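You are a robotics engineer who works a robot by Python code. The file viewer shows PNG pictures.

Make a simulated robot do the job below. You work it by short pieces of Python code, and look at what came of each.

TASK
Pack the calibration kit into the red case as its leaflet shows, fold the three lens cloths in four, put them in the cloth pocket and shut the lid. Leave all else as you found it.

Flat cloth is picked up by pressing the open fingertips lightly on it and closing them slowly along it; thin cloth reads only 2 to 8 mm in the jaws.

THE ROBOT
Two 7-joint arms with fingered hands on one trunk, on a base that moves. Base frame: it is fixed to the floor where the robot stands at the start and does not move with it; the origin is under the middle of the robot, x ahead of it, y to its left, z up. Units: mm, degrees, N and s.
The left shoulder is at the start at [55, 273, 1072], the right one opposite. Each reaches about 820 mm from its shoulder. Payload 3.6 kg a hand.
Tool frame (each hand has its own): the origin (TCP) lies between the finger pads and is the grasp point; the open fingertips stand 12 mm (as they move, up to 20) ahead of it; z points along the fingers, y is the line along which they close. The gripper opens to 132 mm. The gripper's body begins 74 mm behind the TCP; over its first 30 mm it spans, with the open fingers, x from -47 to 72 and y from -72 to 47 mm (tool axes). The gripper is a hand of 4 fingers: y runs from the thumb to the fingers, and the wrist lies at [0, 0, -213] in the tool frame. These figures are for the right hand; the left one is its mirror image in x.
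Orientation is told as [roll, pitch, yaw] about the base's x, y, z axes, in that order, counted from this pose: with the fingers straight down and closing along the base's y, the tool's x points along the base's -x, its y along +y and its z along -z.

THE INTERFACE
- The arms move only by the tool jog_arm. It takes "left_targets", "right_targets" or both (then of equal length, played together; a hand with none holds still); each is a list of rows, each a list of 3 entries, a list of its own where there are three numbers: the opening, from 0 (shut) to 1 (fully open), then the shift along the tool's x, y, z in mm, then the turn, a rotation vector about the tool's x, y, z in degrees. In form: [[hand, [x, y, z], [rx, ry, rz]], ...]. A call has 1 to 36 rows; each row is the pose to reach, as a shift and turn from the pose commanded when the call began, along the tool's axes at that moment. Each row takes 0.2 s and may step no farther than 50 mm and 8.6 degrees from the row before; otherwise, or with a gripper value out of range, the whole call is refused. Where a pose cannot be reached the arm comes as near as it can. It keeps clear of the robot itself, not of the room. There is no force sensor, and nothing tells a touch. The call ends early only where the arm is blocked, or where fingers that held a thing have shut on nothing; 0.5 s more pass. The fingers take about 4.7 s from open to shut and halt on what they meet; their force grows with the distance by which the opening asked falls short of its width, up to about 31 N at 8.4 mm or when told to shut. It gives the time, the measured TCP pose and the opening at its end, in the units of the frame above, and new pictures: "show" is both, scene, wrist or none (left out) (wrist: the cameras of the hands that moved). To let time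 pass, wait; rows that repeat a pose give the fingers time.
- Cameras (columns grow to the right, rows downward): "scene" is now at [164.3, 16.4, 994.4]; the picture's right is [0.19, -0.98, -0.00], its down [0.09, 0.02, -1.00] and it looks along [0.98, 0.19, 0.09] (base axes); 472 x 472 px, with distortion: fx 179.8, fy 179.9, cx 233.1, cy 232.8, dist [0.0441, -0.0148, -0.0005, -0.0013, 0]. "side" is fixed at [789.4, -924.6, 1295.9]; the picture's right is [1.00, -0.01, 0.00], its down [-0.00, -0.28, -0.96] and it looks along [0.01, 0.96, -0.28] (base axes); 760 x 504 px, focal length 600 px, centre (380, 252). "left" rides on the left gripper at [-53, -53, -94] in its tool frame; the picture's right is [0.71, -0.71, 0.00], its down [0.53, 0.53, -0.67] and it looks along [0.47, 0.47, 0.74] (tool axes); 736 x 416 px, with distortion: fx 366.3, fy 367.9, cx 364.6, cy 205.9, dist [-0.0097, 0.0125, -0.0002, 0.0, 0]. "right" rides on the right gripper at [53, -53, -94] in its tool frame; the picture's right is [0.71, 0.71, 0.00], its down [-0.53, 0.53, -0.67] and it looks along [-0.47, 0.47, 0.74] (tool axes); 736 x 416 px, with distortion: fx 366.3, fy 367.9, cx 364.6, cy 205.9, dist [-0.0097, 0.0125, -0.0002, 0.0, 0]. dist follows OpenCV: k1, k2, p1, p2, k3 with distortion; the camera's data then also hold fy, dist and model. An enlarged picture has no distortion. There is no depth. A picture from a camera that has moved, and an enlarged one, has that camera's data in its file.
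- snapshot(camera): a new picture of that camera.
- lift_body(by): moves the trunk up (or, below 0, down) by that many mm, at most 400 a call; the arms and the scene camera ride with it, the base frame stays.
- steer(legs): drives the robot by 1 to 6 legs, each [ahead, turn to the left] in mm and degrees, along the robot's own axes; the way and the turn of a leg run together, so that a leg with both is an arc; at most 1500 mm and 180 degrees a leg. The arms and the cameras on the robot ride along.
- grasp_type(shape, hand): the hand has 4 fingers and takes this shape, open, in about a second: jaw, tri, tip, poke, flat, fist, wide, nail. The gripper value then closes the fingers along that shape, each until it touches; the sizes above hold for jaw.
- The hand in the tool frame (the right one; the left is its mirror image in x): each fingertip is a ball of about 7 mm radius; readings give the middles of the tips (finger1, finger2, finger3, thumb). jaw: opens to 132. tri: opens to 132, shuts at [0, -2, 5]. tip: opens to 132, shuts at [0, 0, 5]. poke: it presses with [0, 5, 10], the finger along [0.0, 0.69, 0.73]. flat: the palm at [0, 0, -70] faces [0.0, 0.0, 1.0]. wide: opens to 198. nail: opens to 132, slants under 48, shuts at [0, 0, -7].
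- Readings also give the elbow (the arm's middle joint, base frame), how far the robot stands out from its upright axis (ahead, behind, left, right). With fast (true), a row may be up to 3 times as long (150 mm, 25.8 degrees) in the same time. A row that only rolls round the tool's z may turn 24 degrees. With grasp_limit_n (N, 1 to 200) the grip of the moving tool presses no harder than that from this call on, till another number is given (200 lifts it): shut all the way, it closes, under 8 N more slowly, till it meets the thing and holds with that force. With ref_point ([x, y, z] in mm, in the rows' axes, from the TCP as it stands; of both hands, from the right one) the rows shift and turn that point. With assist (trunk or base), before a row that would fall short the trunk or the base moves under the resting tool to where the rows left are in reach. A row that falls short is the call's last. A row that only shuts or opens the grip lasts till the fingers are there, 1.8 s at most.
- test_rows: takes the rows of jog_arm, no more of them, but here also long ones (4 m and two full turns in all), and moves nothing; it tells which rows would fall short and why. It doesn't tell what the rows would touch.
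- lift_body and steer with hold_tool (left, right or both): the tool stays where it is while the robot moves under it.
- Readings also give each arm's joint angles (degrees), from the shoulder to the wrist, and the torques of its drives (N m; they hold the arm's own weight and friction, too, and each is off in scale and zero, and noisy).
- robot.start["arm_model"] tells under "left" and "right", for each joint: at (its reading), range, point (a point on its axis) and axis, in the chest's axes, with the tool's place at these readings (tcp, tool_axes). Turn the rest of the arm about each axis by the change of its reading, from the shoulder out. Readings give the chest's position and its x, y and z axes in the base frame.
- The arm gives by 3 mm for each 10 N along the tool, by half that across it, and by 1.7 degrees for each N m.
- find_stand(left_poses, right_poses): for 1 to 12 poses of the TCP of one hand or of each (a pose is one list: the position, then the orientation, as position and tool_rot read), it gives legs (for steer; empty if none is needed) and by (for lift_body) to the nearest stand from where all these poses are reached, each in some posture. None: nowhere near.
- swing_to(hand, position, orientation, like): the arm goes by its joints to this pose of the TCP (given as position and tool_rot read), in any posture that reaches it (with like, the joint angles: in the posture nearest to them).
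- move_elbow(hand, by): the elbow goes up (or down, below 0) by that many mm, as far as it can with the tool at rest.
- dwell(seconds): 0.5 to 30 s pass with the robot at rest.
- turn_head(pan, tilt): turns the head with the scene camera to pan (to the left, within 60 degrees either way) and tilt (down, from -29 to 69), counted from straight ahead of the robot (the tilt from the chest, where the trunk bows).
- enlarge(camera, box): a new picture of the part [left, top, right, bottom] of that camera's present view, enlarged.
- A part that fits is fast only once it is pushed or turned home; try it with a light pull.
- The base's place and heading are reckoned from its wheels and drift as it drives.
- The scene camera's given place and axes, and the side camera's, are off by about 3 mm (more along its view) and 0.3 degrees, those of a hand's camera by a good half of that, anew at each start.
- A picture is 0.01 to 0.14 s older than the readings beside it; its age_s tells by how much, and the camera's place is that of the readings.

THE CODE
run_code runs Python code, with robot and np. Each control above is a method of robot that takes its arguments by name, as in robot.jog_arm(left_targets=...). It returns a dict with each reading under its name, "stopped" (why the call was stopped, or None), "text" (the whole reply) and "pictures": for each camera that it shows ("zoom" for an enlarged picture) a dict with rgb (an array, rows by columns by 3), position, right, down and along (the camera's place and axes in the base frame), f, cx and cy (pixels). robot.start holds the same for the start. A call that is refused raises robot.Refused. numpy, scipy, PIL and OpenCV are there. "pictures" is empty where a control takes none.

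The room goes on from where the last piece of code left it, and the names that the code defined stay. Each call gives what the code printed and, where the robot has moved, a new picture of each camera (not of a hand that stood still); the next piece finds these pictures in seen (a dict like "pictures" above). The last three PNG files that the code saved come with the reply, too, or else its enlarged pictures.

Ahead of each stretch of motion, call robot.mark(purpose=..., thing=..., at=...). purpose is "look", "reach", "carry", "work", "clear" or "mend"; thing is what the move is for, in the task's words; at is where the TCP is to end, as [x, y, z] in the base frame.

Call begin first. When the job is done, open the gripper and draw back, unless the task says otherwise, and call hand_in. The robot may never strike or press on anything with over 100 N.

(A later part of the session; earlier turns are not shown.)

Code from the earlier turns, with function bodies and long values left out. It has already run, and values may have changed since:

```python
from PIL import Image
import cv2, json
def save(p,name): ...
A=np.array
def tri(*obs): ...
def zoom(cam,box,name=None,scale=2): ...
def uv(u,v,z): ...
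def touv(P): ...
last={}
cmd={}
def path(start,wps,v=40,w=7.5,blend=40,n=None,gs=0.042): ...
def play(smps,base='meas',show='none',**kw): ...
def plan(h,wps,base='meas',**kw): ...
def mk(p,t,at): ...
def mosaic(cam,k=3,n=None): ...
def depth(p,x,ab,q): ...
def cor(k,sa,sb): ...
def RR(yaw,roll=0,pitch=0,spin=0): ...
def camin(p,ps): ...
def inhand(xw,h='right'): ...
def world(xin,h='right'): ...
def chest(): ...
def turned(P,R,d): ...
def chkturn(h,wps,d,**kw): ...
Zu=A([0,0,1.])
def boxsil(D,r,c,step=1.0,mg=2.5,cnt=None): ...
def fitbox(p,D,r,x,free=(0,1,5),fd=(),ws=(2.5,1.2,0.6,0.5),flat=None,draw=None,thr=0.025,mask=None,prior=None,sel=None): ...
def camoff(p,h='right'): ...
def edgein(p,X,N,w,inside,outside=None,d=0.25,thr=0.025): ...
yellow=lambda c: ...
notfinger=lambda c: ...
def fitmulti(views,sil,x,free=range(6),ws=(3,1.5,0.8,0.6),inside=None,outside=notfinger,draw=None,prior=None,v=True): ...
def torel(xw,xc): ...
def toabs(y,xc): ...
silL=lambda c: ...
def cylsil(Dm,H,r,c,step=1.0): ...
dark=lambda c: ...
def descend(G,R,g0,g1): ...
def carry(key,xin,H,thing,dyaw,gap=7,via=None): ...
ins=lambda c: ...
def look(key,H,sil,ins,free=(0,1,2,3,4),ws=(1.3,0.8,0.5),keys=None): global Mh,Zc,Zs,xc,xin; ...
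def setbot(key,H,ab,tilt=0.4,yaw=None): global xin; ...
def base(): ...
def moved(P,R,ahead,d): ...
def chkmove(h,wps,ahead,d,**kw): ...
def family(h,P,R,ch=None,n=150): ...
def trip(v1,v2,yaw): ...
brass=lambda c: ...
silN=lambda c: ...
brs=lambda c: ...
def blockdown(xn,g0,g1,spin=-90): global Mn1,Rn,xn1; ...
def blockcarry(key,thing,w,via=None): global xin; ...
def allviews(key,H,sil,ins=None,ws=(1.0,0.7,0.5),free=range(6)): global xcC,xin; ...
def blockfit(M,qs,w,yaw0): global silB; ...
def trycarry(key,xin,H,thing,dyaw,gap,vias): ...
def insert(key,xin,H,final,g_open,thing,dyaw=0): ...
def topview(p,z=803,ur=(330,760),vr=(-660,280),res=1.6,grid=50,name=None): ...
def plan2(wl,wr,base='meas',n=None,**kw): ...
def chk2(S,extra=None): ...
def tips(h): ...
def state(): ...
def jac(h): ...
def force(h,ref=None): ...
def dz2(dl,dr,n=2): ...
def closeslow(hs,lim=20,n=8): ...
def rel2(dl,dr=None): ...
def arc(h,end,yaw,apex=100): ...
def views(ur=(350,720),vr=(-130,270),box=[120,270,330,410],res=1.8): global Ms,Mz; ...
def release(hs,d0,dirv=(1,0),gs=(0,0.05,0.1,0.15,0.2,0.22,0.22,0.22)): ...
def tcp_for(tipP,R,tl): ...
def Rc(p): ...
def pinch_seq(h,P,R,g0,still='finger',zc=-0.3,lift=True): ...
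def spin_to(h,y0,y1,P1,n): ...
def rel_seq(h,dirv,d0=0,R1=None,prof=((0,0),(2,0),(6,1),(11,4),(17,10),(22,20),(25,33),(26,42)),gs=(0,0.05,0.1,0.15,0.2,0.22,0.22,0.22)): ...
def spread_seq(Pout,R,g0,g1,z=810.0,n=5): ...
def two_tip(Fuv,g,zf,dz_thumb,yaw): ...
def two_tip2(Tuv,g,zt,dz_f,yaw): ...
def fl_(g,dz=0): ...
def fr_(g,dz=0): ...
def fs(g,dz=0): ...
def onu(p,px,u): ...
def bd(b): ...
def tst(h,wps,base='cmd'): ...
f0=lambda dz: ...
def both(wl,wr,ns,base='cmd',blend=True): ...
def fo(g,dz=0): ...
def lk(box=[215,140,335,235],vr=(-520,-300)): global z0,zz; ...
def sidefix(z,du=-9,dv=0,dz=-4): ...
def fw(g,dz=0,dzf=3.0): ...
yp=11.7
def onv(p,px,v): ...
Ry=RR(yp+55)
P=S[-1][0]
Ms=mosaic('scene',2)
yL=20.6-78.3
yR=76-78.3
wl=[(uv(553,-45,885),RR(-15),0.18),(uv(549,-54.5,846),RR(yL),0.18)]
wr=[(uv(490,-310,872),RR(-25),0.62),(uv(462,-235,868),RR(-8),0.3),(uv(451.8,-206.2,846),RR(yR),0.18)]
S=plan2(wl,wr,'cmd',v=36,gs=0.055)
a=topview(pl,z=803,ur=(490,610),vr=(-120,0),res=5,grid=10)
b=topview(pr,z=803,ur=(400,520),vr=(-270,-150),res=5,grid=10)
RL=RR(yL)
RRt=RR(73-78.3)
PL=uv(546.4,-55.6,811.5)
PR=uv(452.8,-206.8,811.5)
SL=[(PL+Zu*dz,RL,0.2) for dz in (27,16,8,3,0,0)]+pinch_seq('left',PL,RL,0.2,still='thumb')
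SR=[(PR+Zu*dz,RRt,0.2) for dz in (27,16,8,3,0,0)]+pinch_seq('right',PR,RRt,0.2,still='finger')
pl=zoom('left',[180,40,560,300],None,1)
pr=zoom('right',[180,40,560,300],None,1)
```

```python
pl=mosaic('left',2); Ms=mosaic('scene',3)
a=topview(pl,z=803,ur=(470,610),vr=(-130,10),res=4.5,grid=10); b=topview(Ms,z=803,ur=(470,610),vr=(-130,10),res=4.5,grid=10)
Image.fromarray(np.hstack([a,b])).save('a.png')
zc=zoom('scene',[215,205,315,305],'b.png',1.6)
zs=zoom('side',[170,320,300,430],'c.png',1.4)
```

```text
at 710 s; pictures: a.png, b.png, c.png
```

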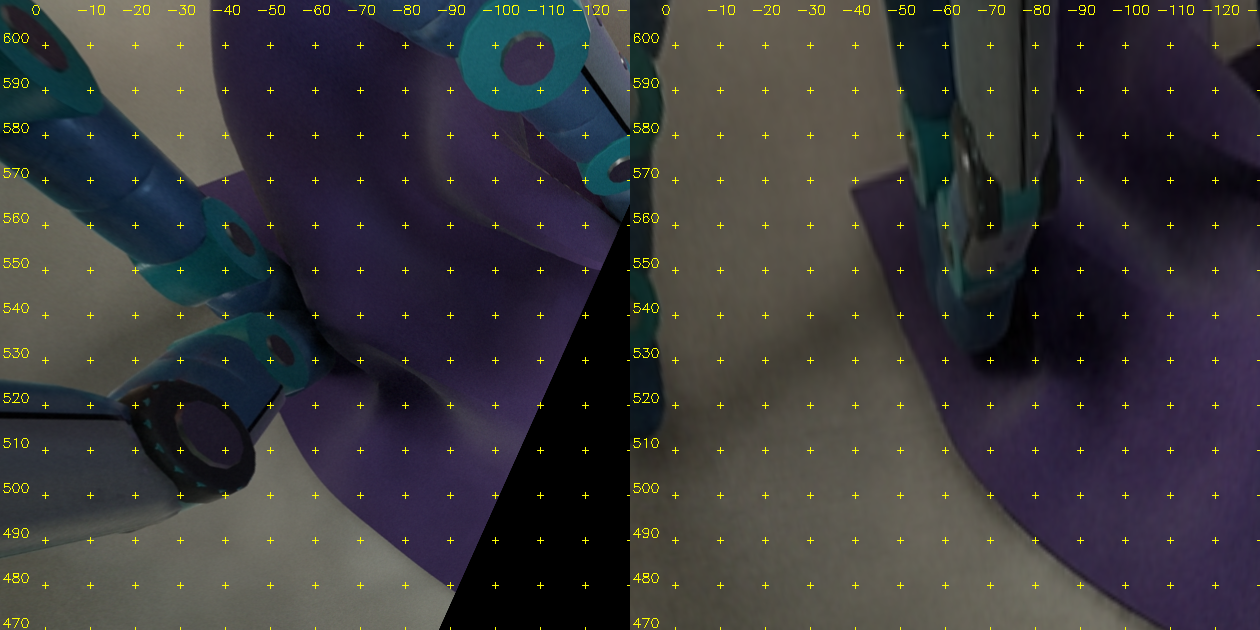

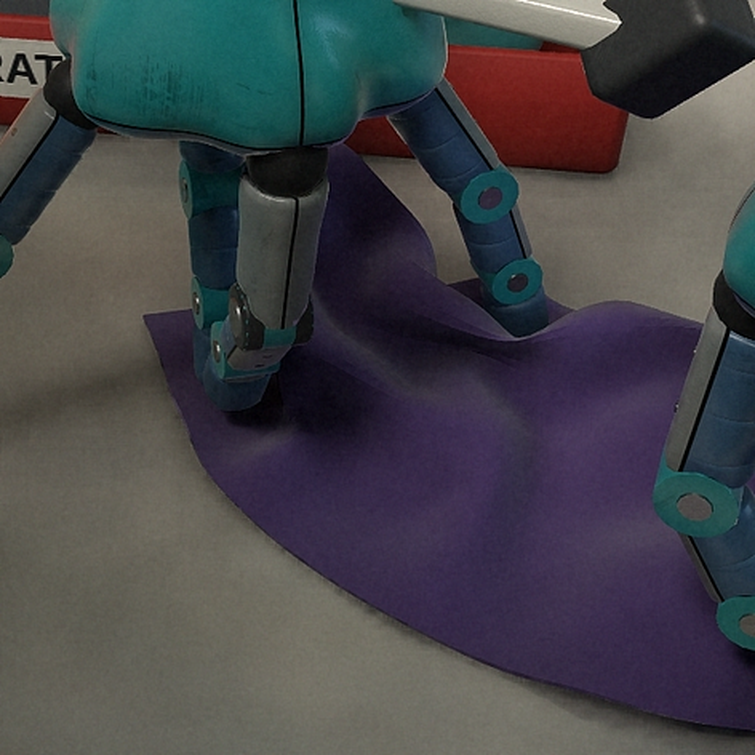

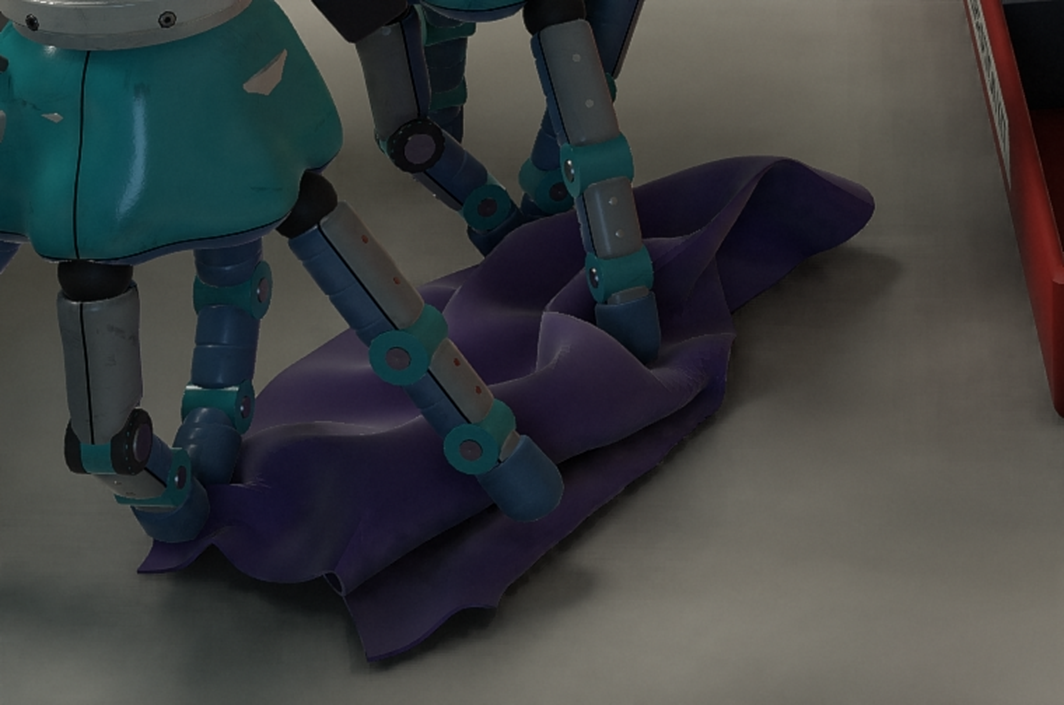

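```python
RL=RR(24-78.3); PL=uv(546.7,-53.5,810)
P0=cmd['left'][0]
S=[(P0+(PL+Zu*14-P0)*t,RL,g) for t,g in ((0.2,0.05),(0.5,0.1),(0.8,0.15),(1,0.2))]+[(PL+Zu*dz,RL,0.2) for dz in (12,7,3,0,0)]
ref=A(last['left_joint torques'])
mk('mend','purple lens cloth',PL)
play({'left':S},'cmd'); state(); print(force('left',ref))
zc=zoom('scene',[215,205,315,305],'b.png',1.6)
pl=zoom('left',[180,40,560,300],'a.png',1.5)
```

```text
left t 711.9 pos [546.0, 57.7, 812.2] rot [-0.1, 0.1, -54.5] w 27.4 q [95.3, 59.2, -116.1, 122.7, -98.4, 51.7, -41.9] stopped None
left uv [546.4 -54.2 812.2] cmd z 810.0 w 27.4 [[-94.9, 0.4, -8.5], [0.1, 16.9, 3.4], [94.6, 0.1, -8.1], [0.3, -17.0, 3.8]] [10.13, 2.48, 2.87, -0.5, -0.18, 0.07, 0.07]
right uv [ 456.4 -194.8  818.6] cmd z 820.2 w 11.8 [[75.2, 0.9, 3.8], [-0.6, 5.1, 0.8], [-83.7, 0.2, -0.3], [-0.5, -6.8, 3.0]] [11.9, 2.0, 5.25, 2.46, -0.11, -0.23, -0.05]
[-0.56  0.22  7.43]
at 712 s; pictures: scene, left, side, b.png, a.png
```

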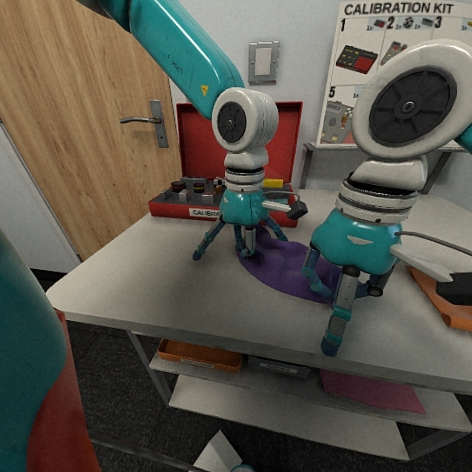

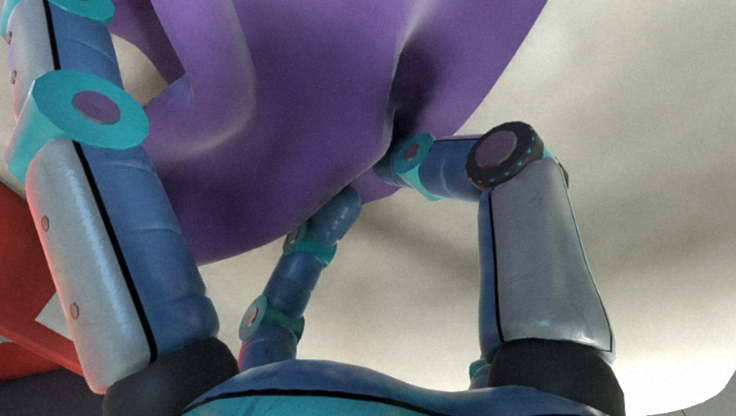

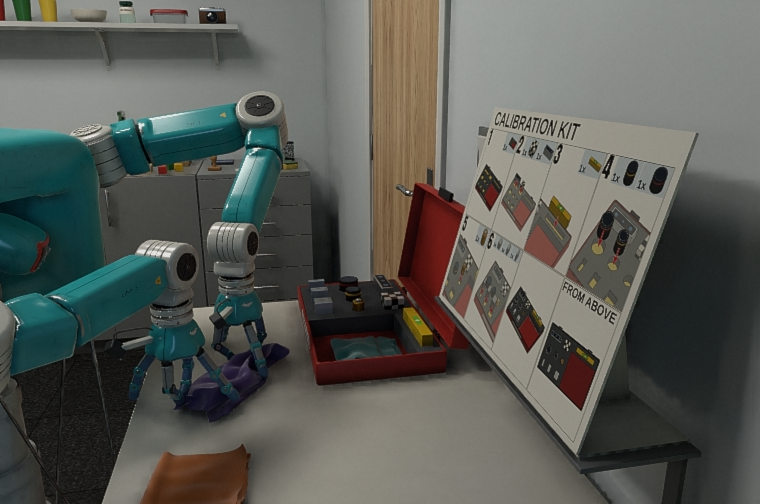

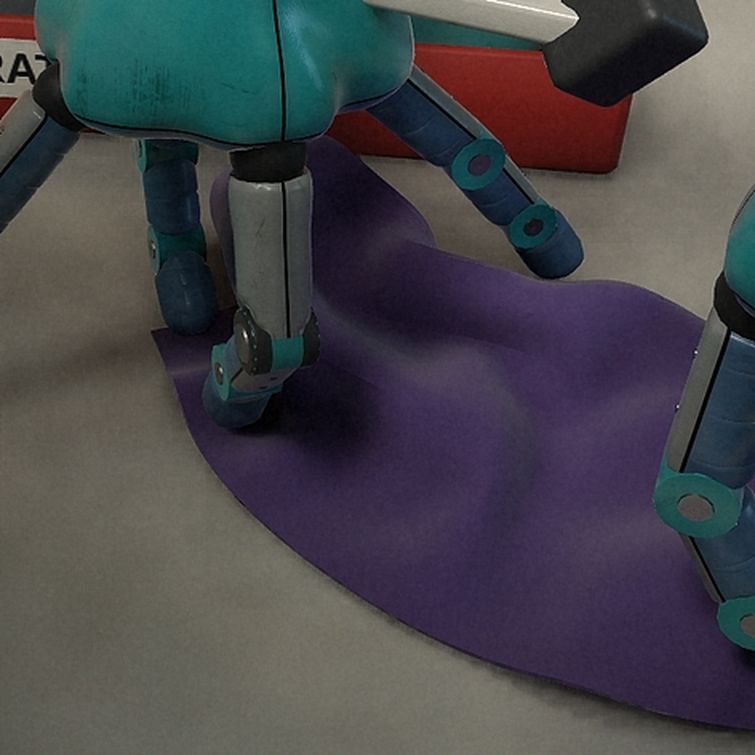

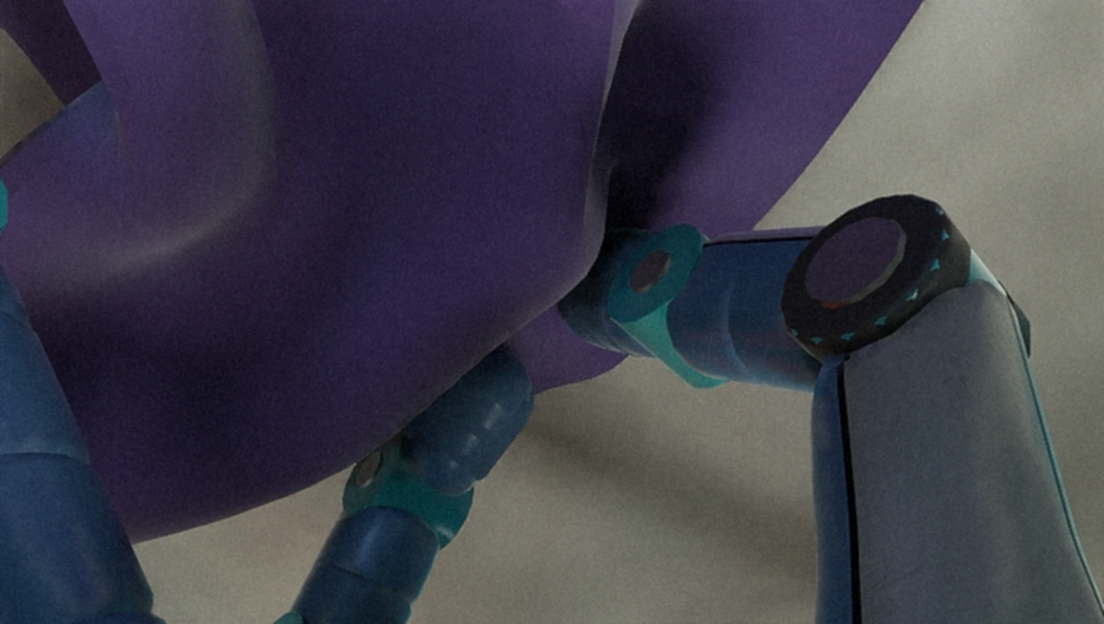

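```python
PLp=PL+Zu*0.8
S=pinch_seq('left',PLp,RL,0.2,still='thumb',lift=False); S+=[(S[-1][0],RL,0.05),(S[-1][0]+Zu*1,RL,0.0)]
mk('mend','purple lens cloth',S[-1][0])
play({'left':S},'cmd',grasp_limit_n=18); state()
zc=zoom('scene',[215,205,315,305],'b.png',1.6)
pl=zoom('left',[180,40,560,300],'a.png',1.5)
```

```text
left t 714.7 pos [535.5, 50.2, 811.2] rot [-0.1, 0.1, -54.4] w 12.3 q [95.1, 57.6, -115.6, 123.9, -99.7, 52.2, -38.5] stopped None
left uv [534.6 -59.4 811.2] cmd z 811.5 w 12.3 [[-76.6, -0.2, 2.7], [-0.3, 5.7, 1.3], [75.0, -0.4, 4.8], [0.7, -7.3, 2.1]] [11.67, 2.91, 4.35, -0.49, 0.07, 0.06, -0.02]
right uv [ 456.7 -194.9  818.7] cmd z 820.2 w 11.8 [[75.2, 0.9, 3.8], [-0.6, 5.1, 0.8], [-83.7, 0.2, -0.3], [-0.5, -6.8, 3.0]] [11.8, 1.87, 5.08, 2.55, -0.09, -0.21, -0.08]
at 715 s; pictures: scene, left, side, b.png, a.png
```

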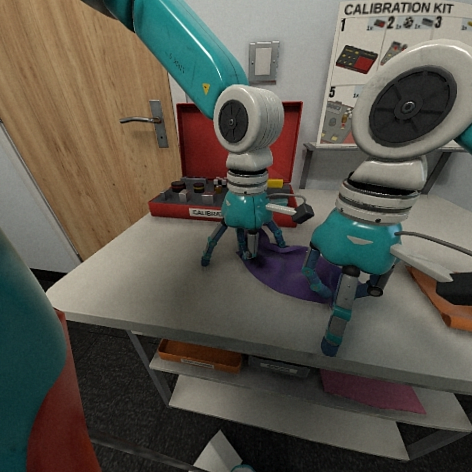

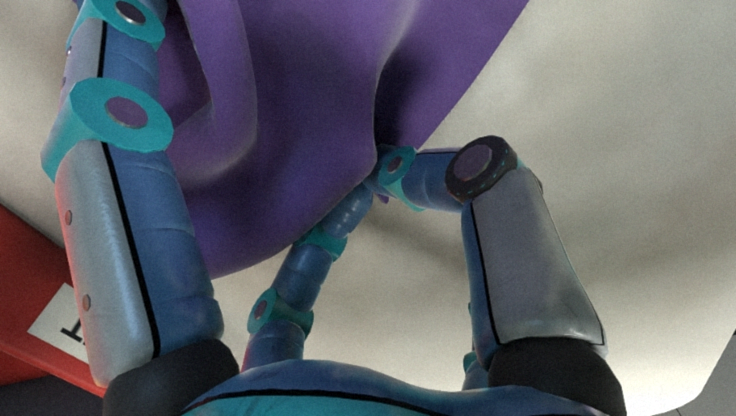

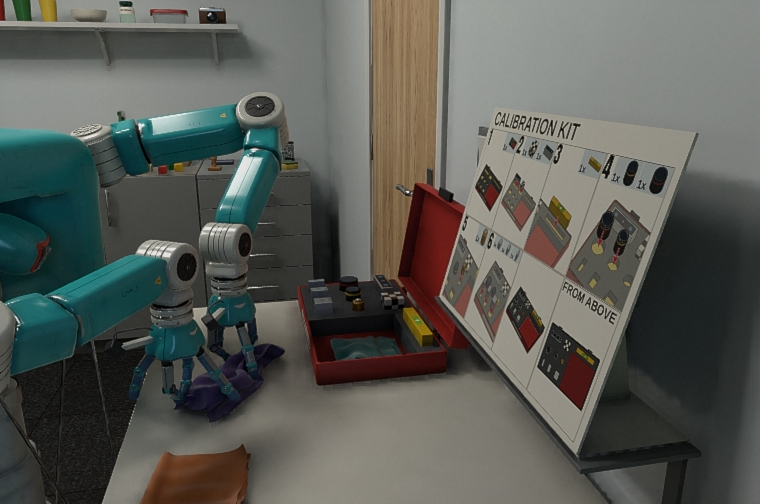

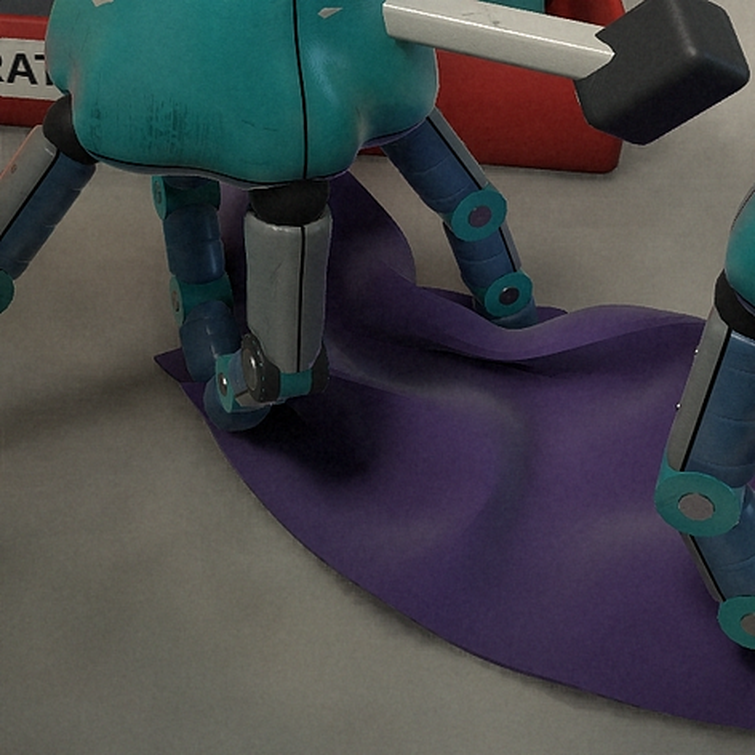

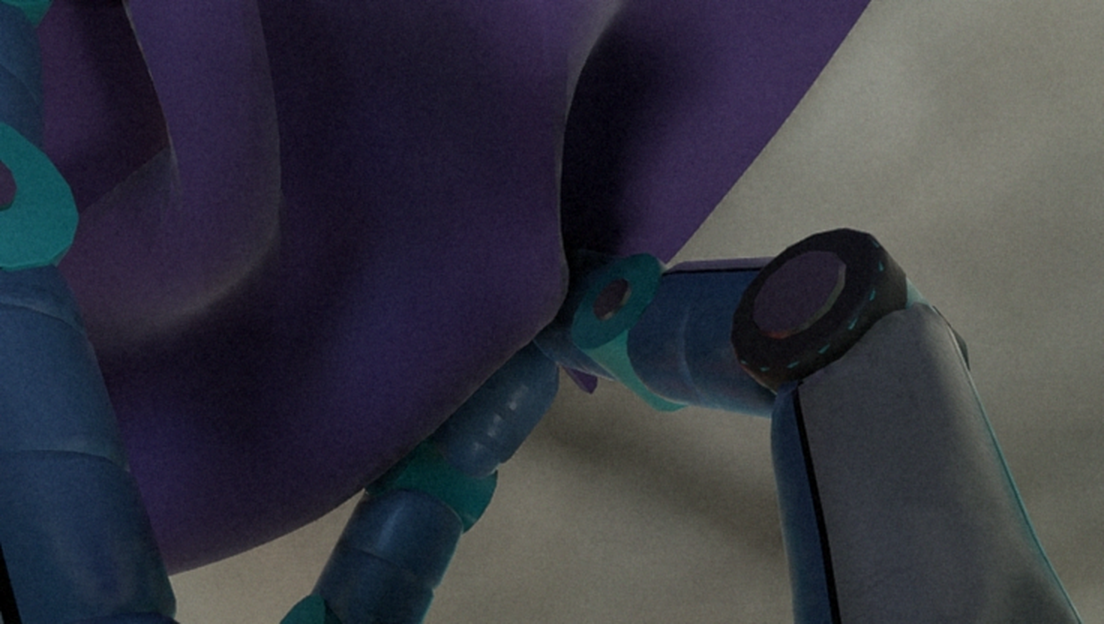

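```python
def pair(M,z,b,d):
    e=bd(b); return (uv(M[0]+e[0]*d/2,M[1]+e[1]*d/2,z),uv(M[0]-e[0]*d/2,M[1]-e[1]*d/2,z))
Rh=RR(75-78.3)
k1=pair((495,-127),835,62,157); k2=pair((492,-132),900,70,161); k3=pair((490,-138),1000,75,163); k4=pair((488,-140),1062,75,163)
wl=[(k1[0],RR(-45),None),(k2[0],RR(-18),None),(k3[0],Rh,None),(k4[0],Rh,None)]
wr=[(k1[1],RR(-8),None),(k2[1],RR(-6),None),(k3[1],Rh,None),(k4[1],Rh,None)]
S=both(wl,wr,[3,5,5,4]); chk2(S)
mk('mend','purple lens cloth',k4[0])
play(S,'cmd'); state()
zs=zoom('side',[100,190,330,440],'a.png',1.5)
Ms=mosaic('scene',2); save(Ms,'b.png')
```

```text
['every row is in reach']
left t 719.4 pos [511.1, 43.1, 1060.7] rot [-0.1, 0.0, -3.3] w 11.2 q [124.4, 72.7, -100.1, 128.2, -60.0, 75.8, -0.6] stopped None
right t 719.4 pos [501.6, -120.9, 1060.2] rot [0.3, -0.1, -3.3] w 11.8 q [103.5, 18.0, -63.8, 84.2, 100.3, -99.5, -18.7] stopped None
left uv [ 509.2  -61.4 1060.7] cmd z 1062.0 w 11.2 [[-74.9, -0.5, 3.4], [0.3, 4.9, 1.6], [75.0, -0.4, 4.8], [-0.5, -7.9, 3.3]] [9.2, 0.94, 4.67, -2.28, -0.08, -0.11, 0.09]
right uv [ 466.7 -220.1 1060.2] cmd z 1062.0 w 11.8 [[75.2, 0.9, 3.8], [-0.6, 5.1, 0.8], [-83.7, 0.2, -0.3], [-0.5, -6.8, 3.0]] [12.46, 5.24, 5.48, -0.06, -0.1, -0.16, -0.08]
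at 721 s; pictures: scene, right, left, side, a.png, b.png
```

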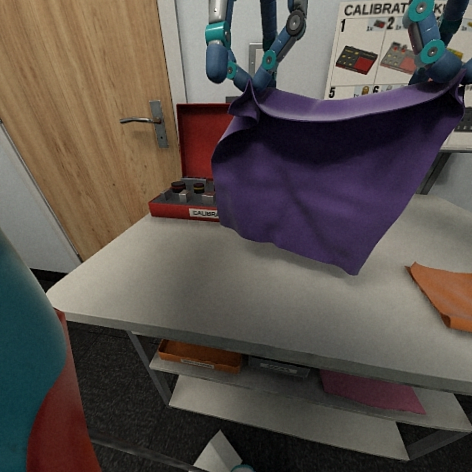

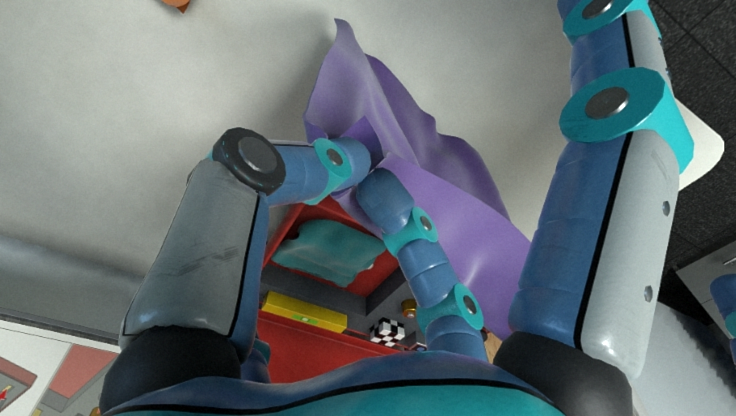

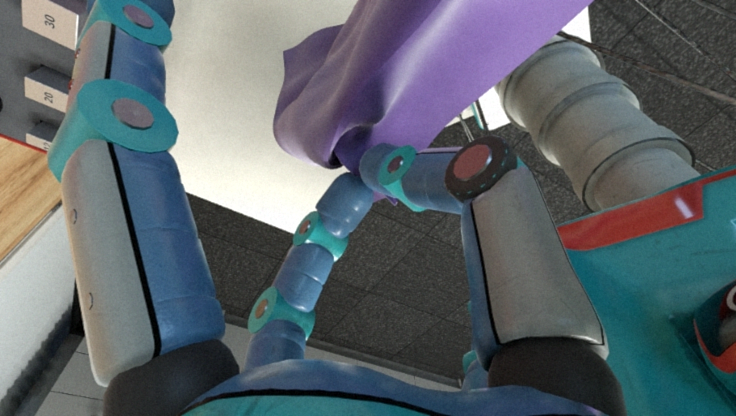

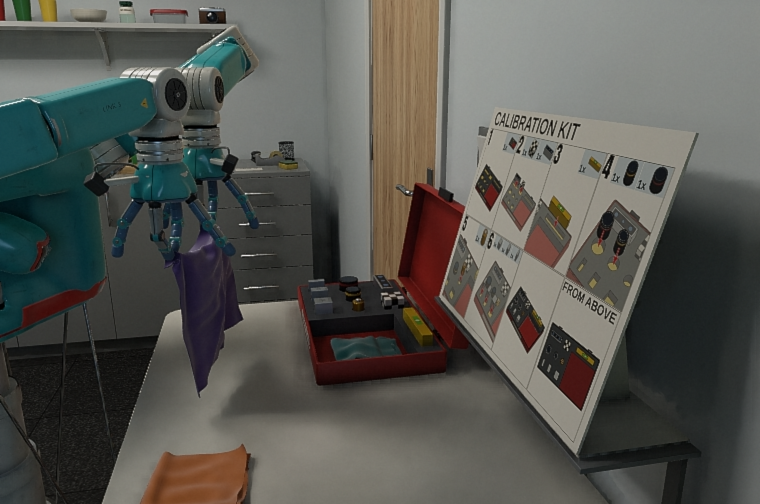

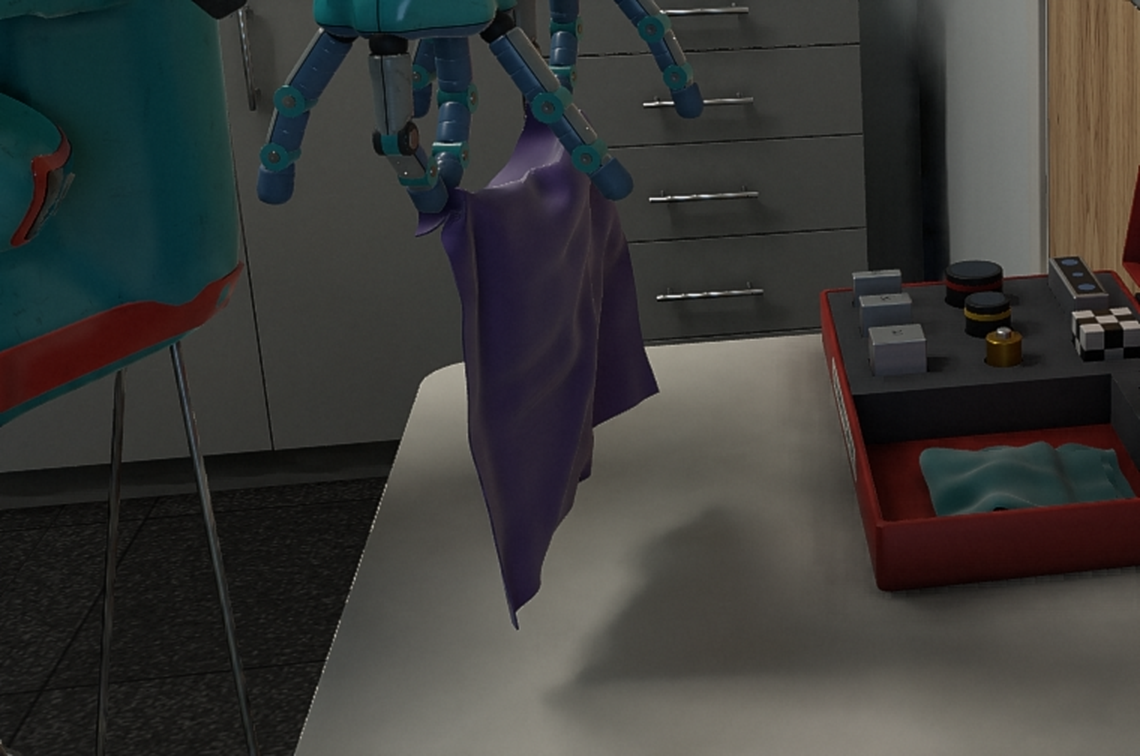

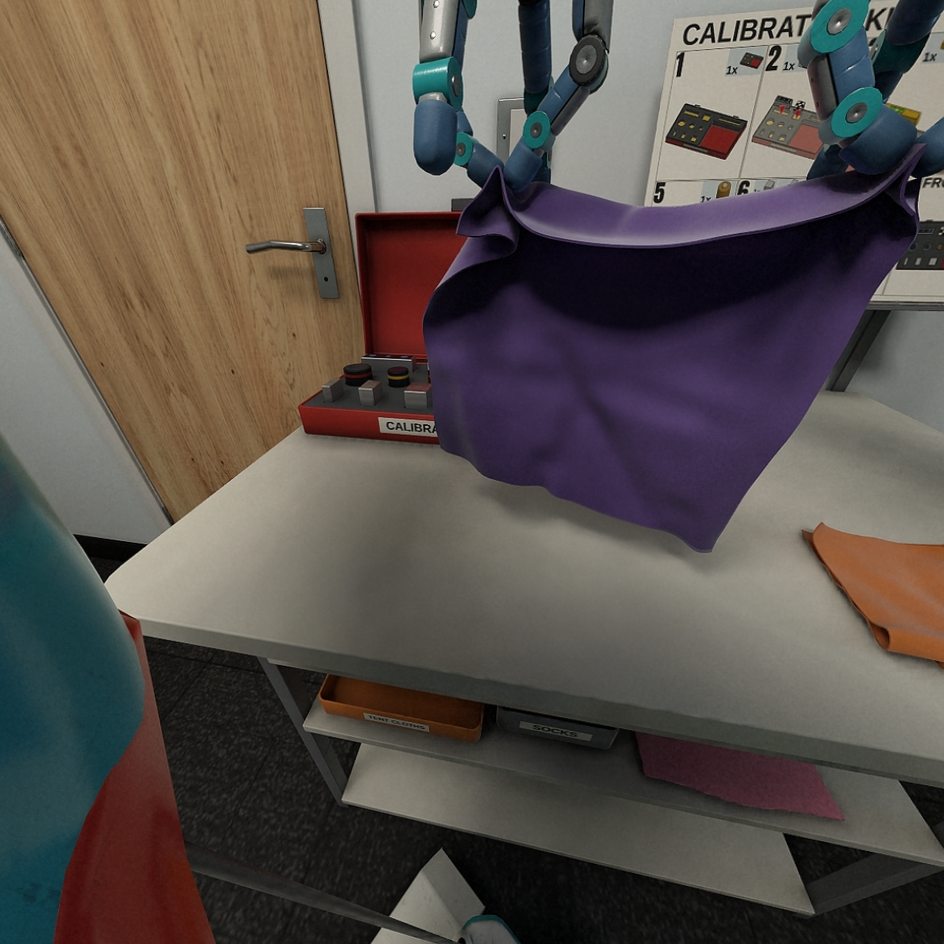

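```python
for nm,a,b in [('BL',(441,447),(658,392)),('BR',(710,551),(517,628)),('TRcorner',(900,205),(417,235))]:
    X,e=tri((Ms,a),(zs,b)); print(nm,touv(X).round(1),np.round(e,1))
print(touv(Ms['position']))
```

```text
BL [554.6 -14.7 868.6] [3.5 3.5]
BR [ 484.7 -229.5  838.1] [3. 3.]
TRcorner [ 458.  -219.6 1040.6] [1.2 1.2]
[ 267.69  -85.15 1028.  ]
at 721 s; pictures: none, as the robot has not moved
```

```python
fd=bd(-15); M0=A([441.,-130])
def kk(d,z,w=166,s=0): return pair(M0+fd*d+bd(75)*s,z,75,w)
K=[kk(15,1054),kk(0,1040),kk(8,1022),kk(62,975),kk(118,926)]
S=both([(k[0],Rh,None) for k in K],[(k[1],Rh,None) for k in K],[3,3,2,5,6]); ok=chk2(S)
mk('mend','purple lens cloth',K[-1][0])
if ok: play(S,'cmd')
state()
zs=zoom('side',[130,240,340,440],'b.png',1.5)
Ms=mosaic('scene',2); save(Ms,'c.png')
im=topview(Ms,z=803,ur=(380,700),vr=(-340,60),res=2.4,name='a.png',grid=20)
```

```text
['every row is in reach']
left t 728.3 pos [580.9, 37.9, 923.8] rot [-0.1, 0.0, -3.3] w 11.2 q [107.3, 64.5, -109.4, 118.9, -78.1, 61.9, -4.4] stopped None
right t 728.3 pos [571.0, -128.7, 923.8] rot [0.2, -0.1, -3.3] w 11.8 q [92.7, 8.9, -72.8, 67.1, 88.3, -89.2, -32.1] stopped None
left uv [576.5 -80.7 923.8] cmd z 926.0 w 11.2 [[-74.9, -0.5, 3.4], [0.3, 4.9, 1.6], [75.0, -0.4, 4.8], [-0.5, -7.9, 3.3]] [12.42, 2.89, 5.12, -1.08, -0.1, -0.03, 0.05]
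right uv [ 533.  -241.8  923.8] cmd z 926.0 w 11.8 [[75.2, 0.9, 3.8], [-0.6, 5.1, 0.8], [-83.7, 0.2, -0.3], [-0.5, -6.8, 3.0]] [13.19, 5.22, 4.83, 0.79, -0.14, -0.1, -0.01]
at 730 s; pictures: scene, right, left, side, b.png, c.png, a.png
```

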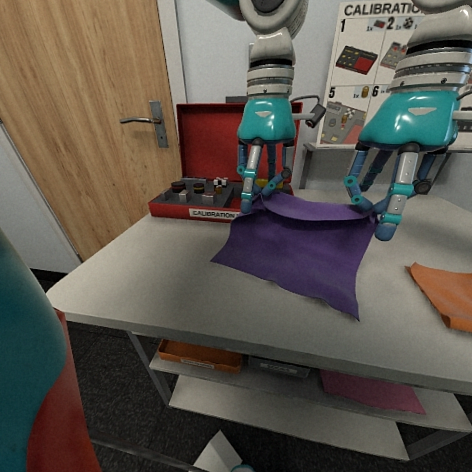

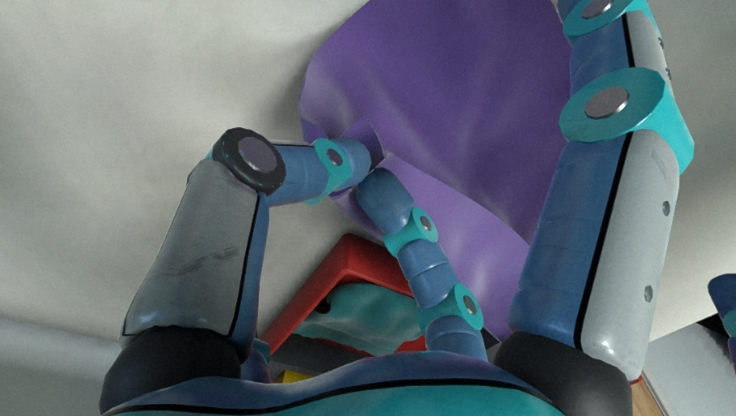

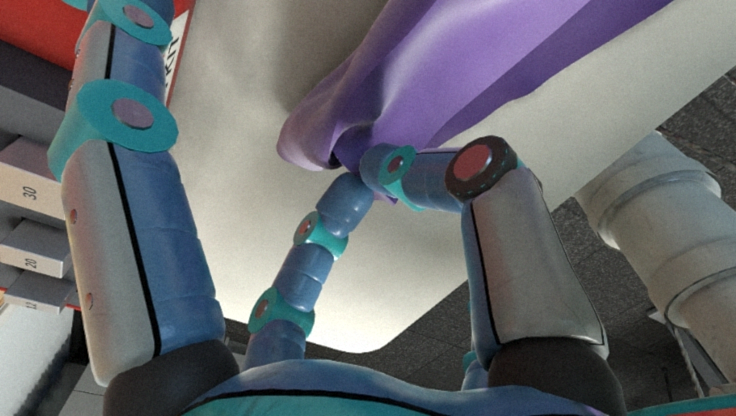

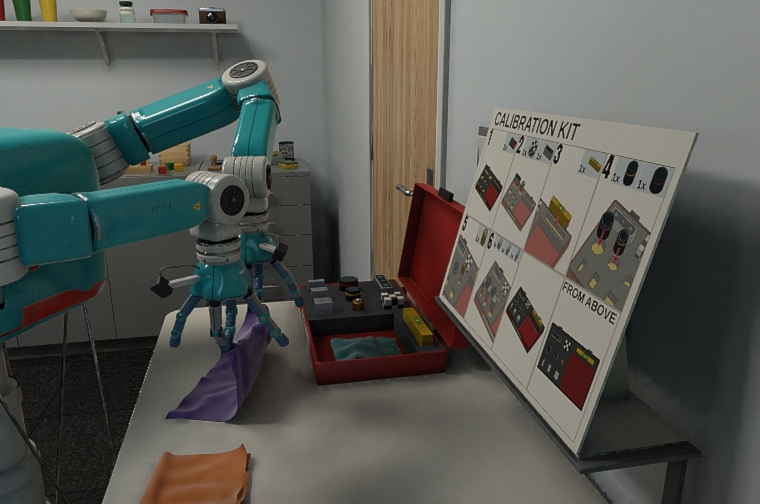

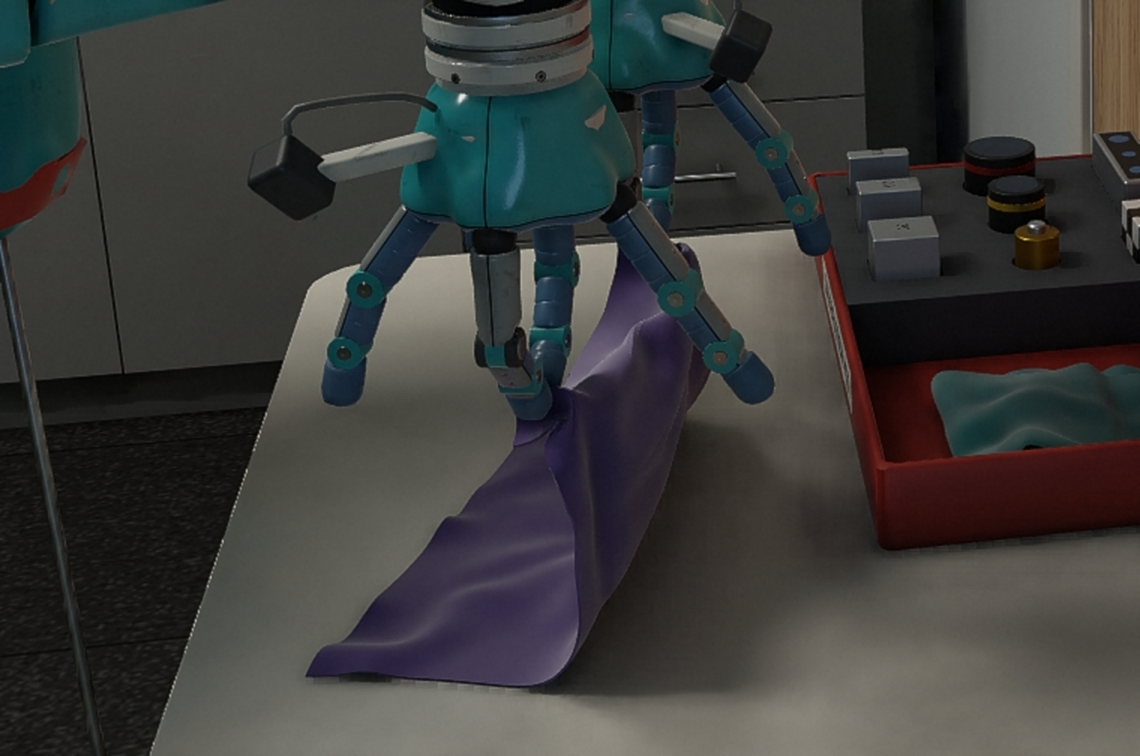

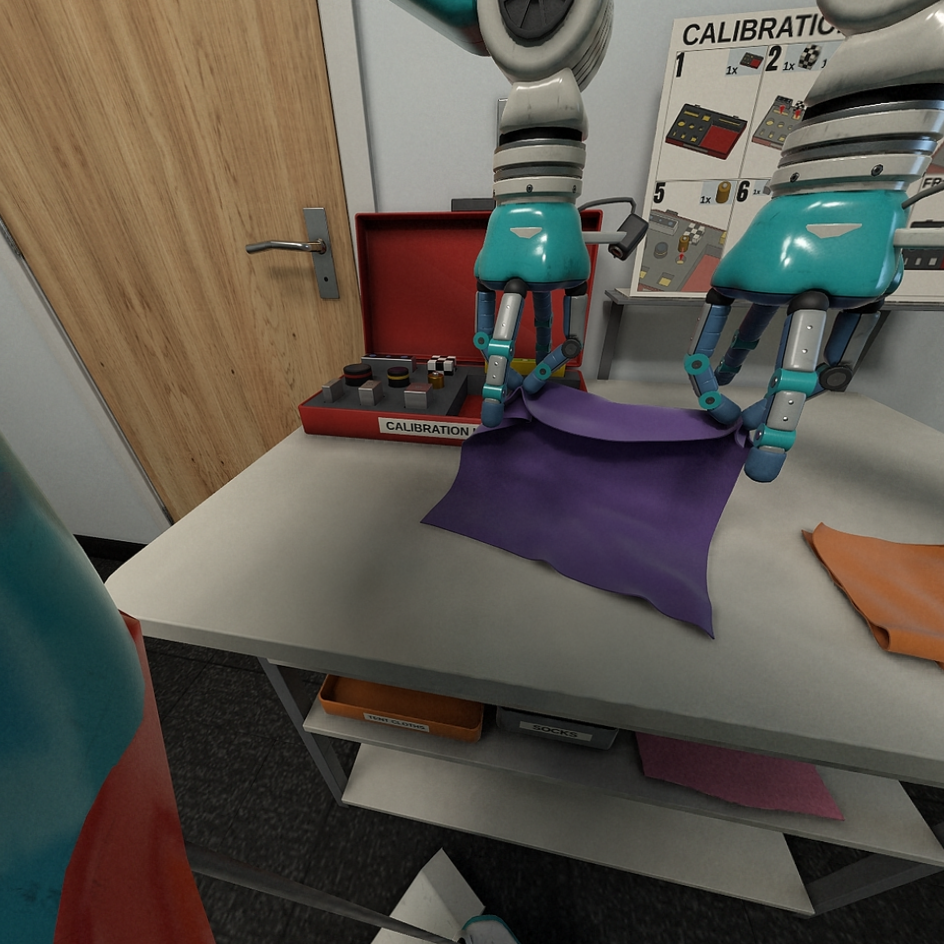

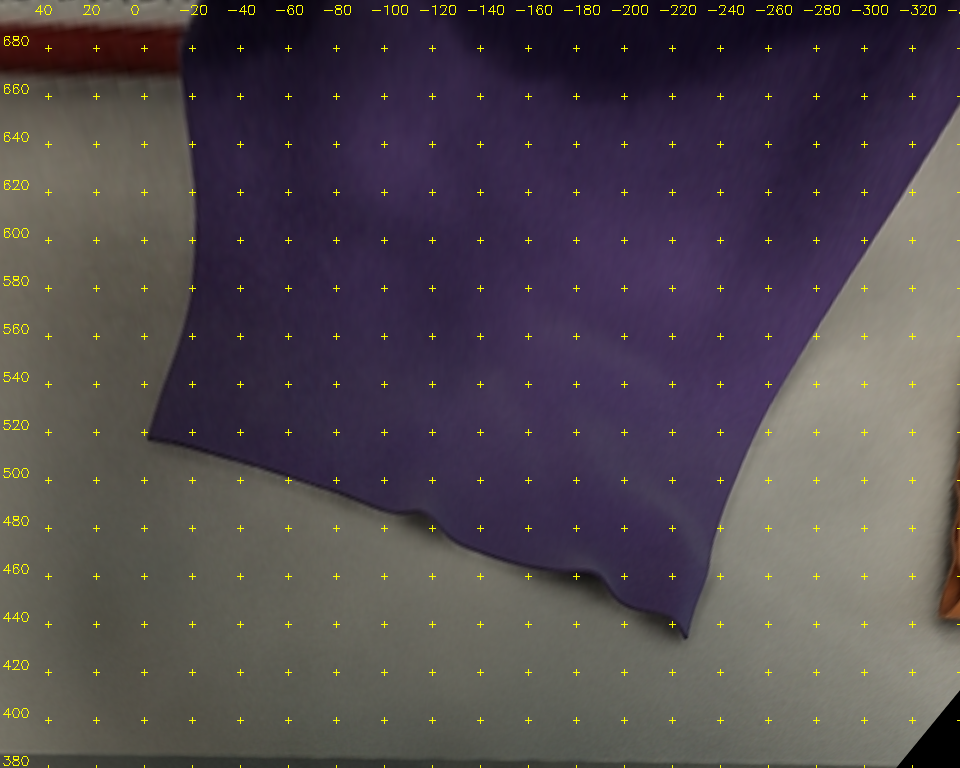

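```python
fd=bd(-20.5); Cc=A([590.,-155])
K=[pair(Cc+fd*-52,903,73,166),pair(Cc+fd*-82,872,70.5,167),pair(Cc+fd*-103,844,69.5,168)]
Rs=[RR(73-78.3),RR(70.5-78.3),RR(69.5-78.3)]
S=both([(k[0],R,None) for k,R in zip(K,Rs)],[(k[1],R,None) for k,R in zip(K,Rs)],[3,3,4]); ok=chk2(S)
mk('mend','purple lens cloth',K[-1][0])
if ok: play(S,'cmd')
state()
zs=zoom('side',[140,330,300,440],'b.png',1.5)
zc=zoom('scene',[180,190,420,360],'c.png',2)
pl=mosaic('left',2); pr=mosaic('right',2)
Image.fromarray(np.hstack([topview(pl,z=803,ur=(420,640),vr=(-130,40),res=3,grid=20),topview(pr,z=803,ur=(400,620),vr=(-300,-130),res=3,grid=20)])).save('a.png')
```

```text
['every row is in reach']
left t 735.3 pos [520.1, 66.4, 842.5] rot [0.0, 0.2, -8.7] w 11.2 q [98.6, 62.6, -115.5, 130.5, -98.6, 54.1, 8.0] stopped None
right t 735.3 pos [494.3, -99.7, 842.2] rot [0.1, 0.0, -8.9] w 11.8 q [85.0, 9.2, -80.5, 84.7, 81.5, -82.5, -10.2] stopped None
left uv [522.8 -40.4 842.5] cmd z 844.0 w 11.2 [[-74.9, -0.5, 3.4], [0.3, 4.9, 1.6], [75.0, -0.4, 4.8], [-0.5, -7.9, 3.3]] [10.94, 2.21, 4.34, 0.03, -0.08, -0.07, 0.06]
right uv [ 463.8 -197.9  842.2] cmd z 844.0 w 11.8 [[75.2, 0.9, 3.8], [-0.6, 5.1, 0.8], [-83.7, 0.2, -0.3], [-0.5, -6.8, 3.0]] [12.43, 3.44, 5.52, 1.1, -0.06, -0.25, -0.13]
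at 735 s; pictures: scene, right, left, side, b.png, c.png, a.png
```

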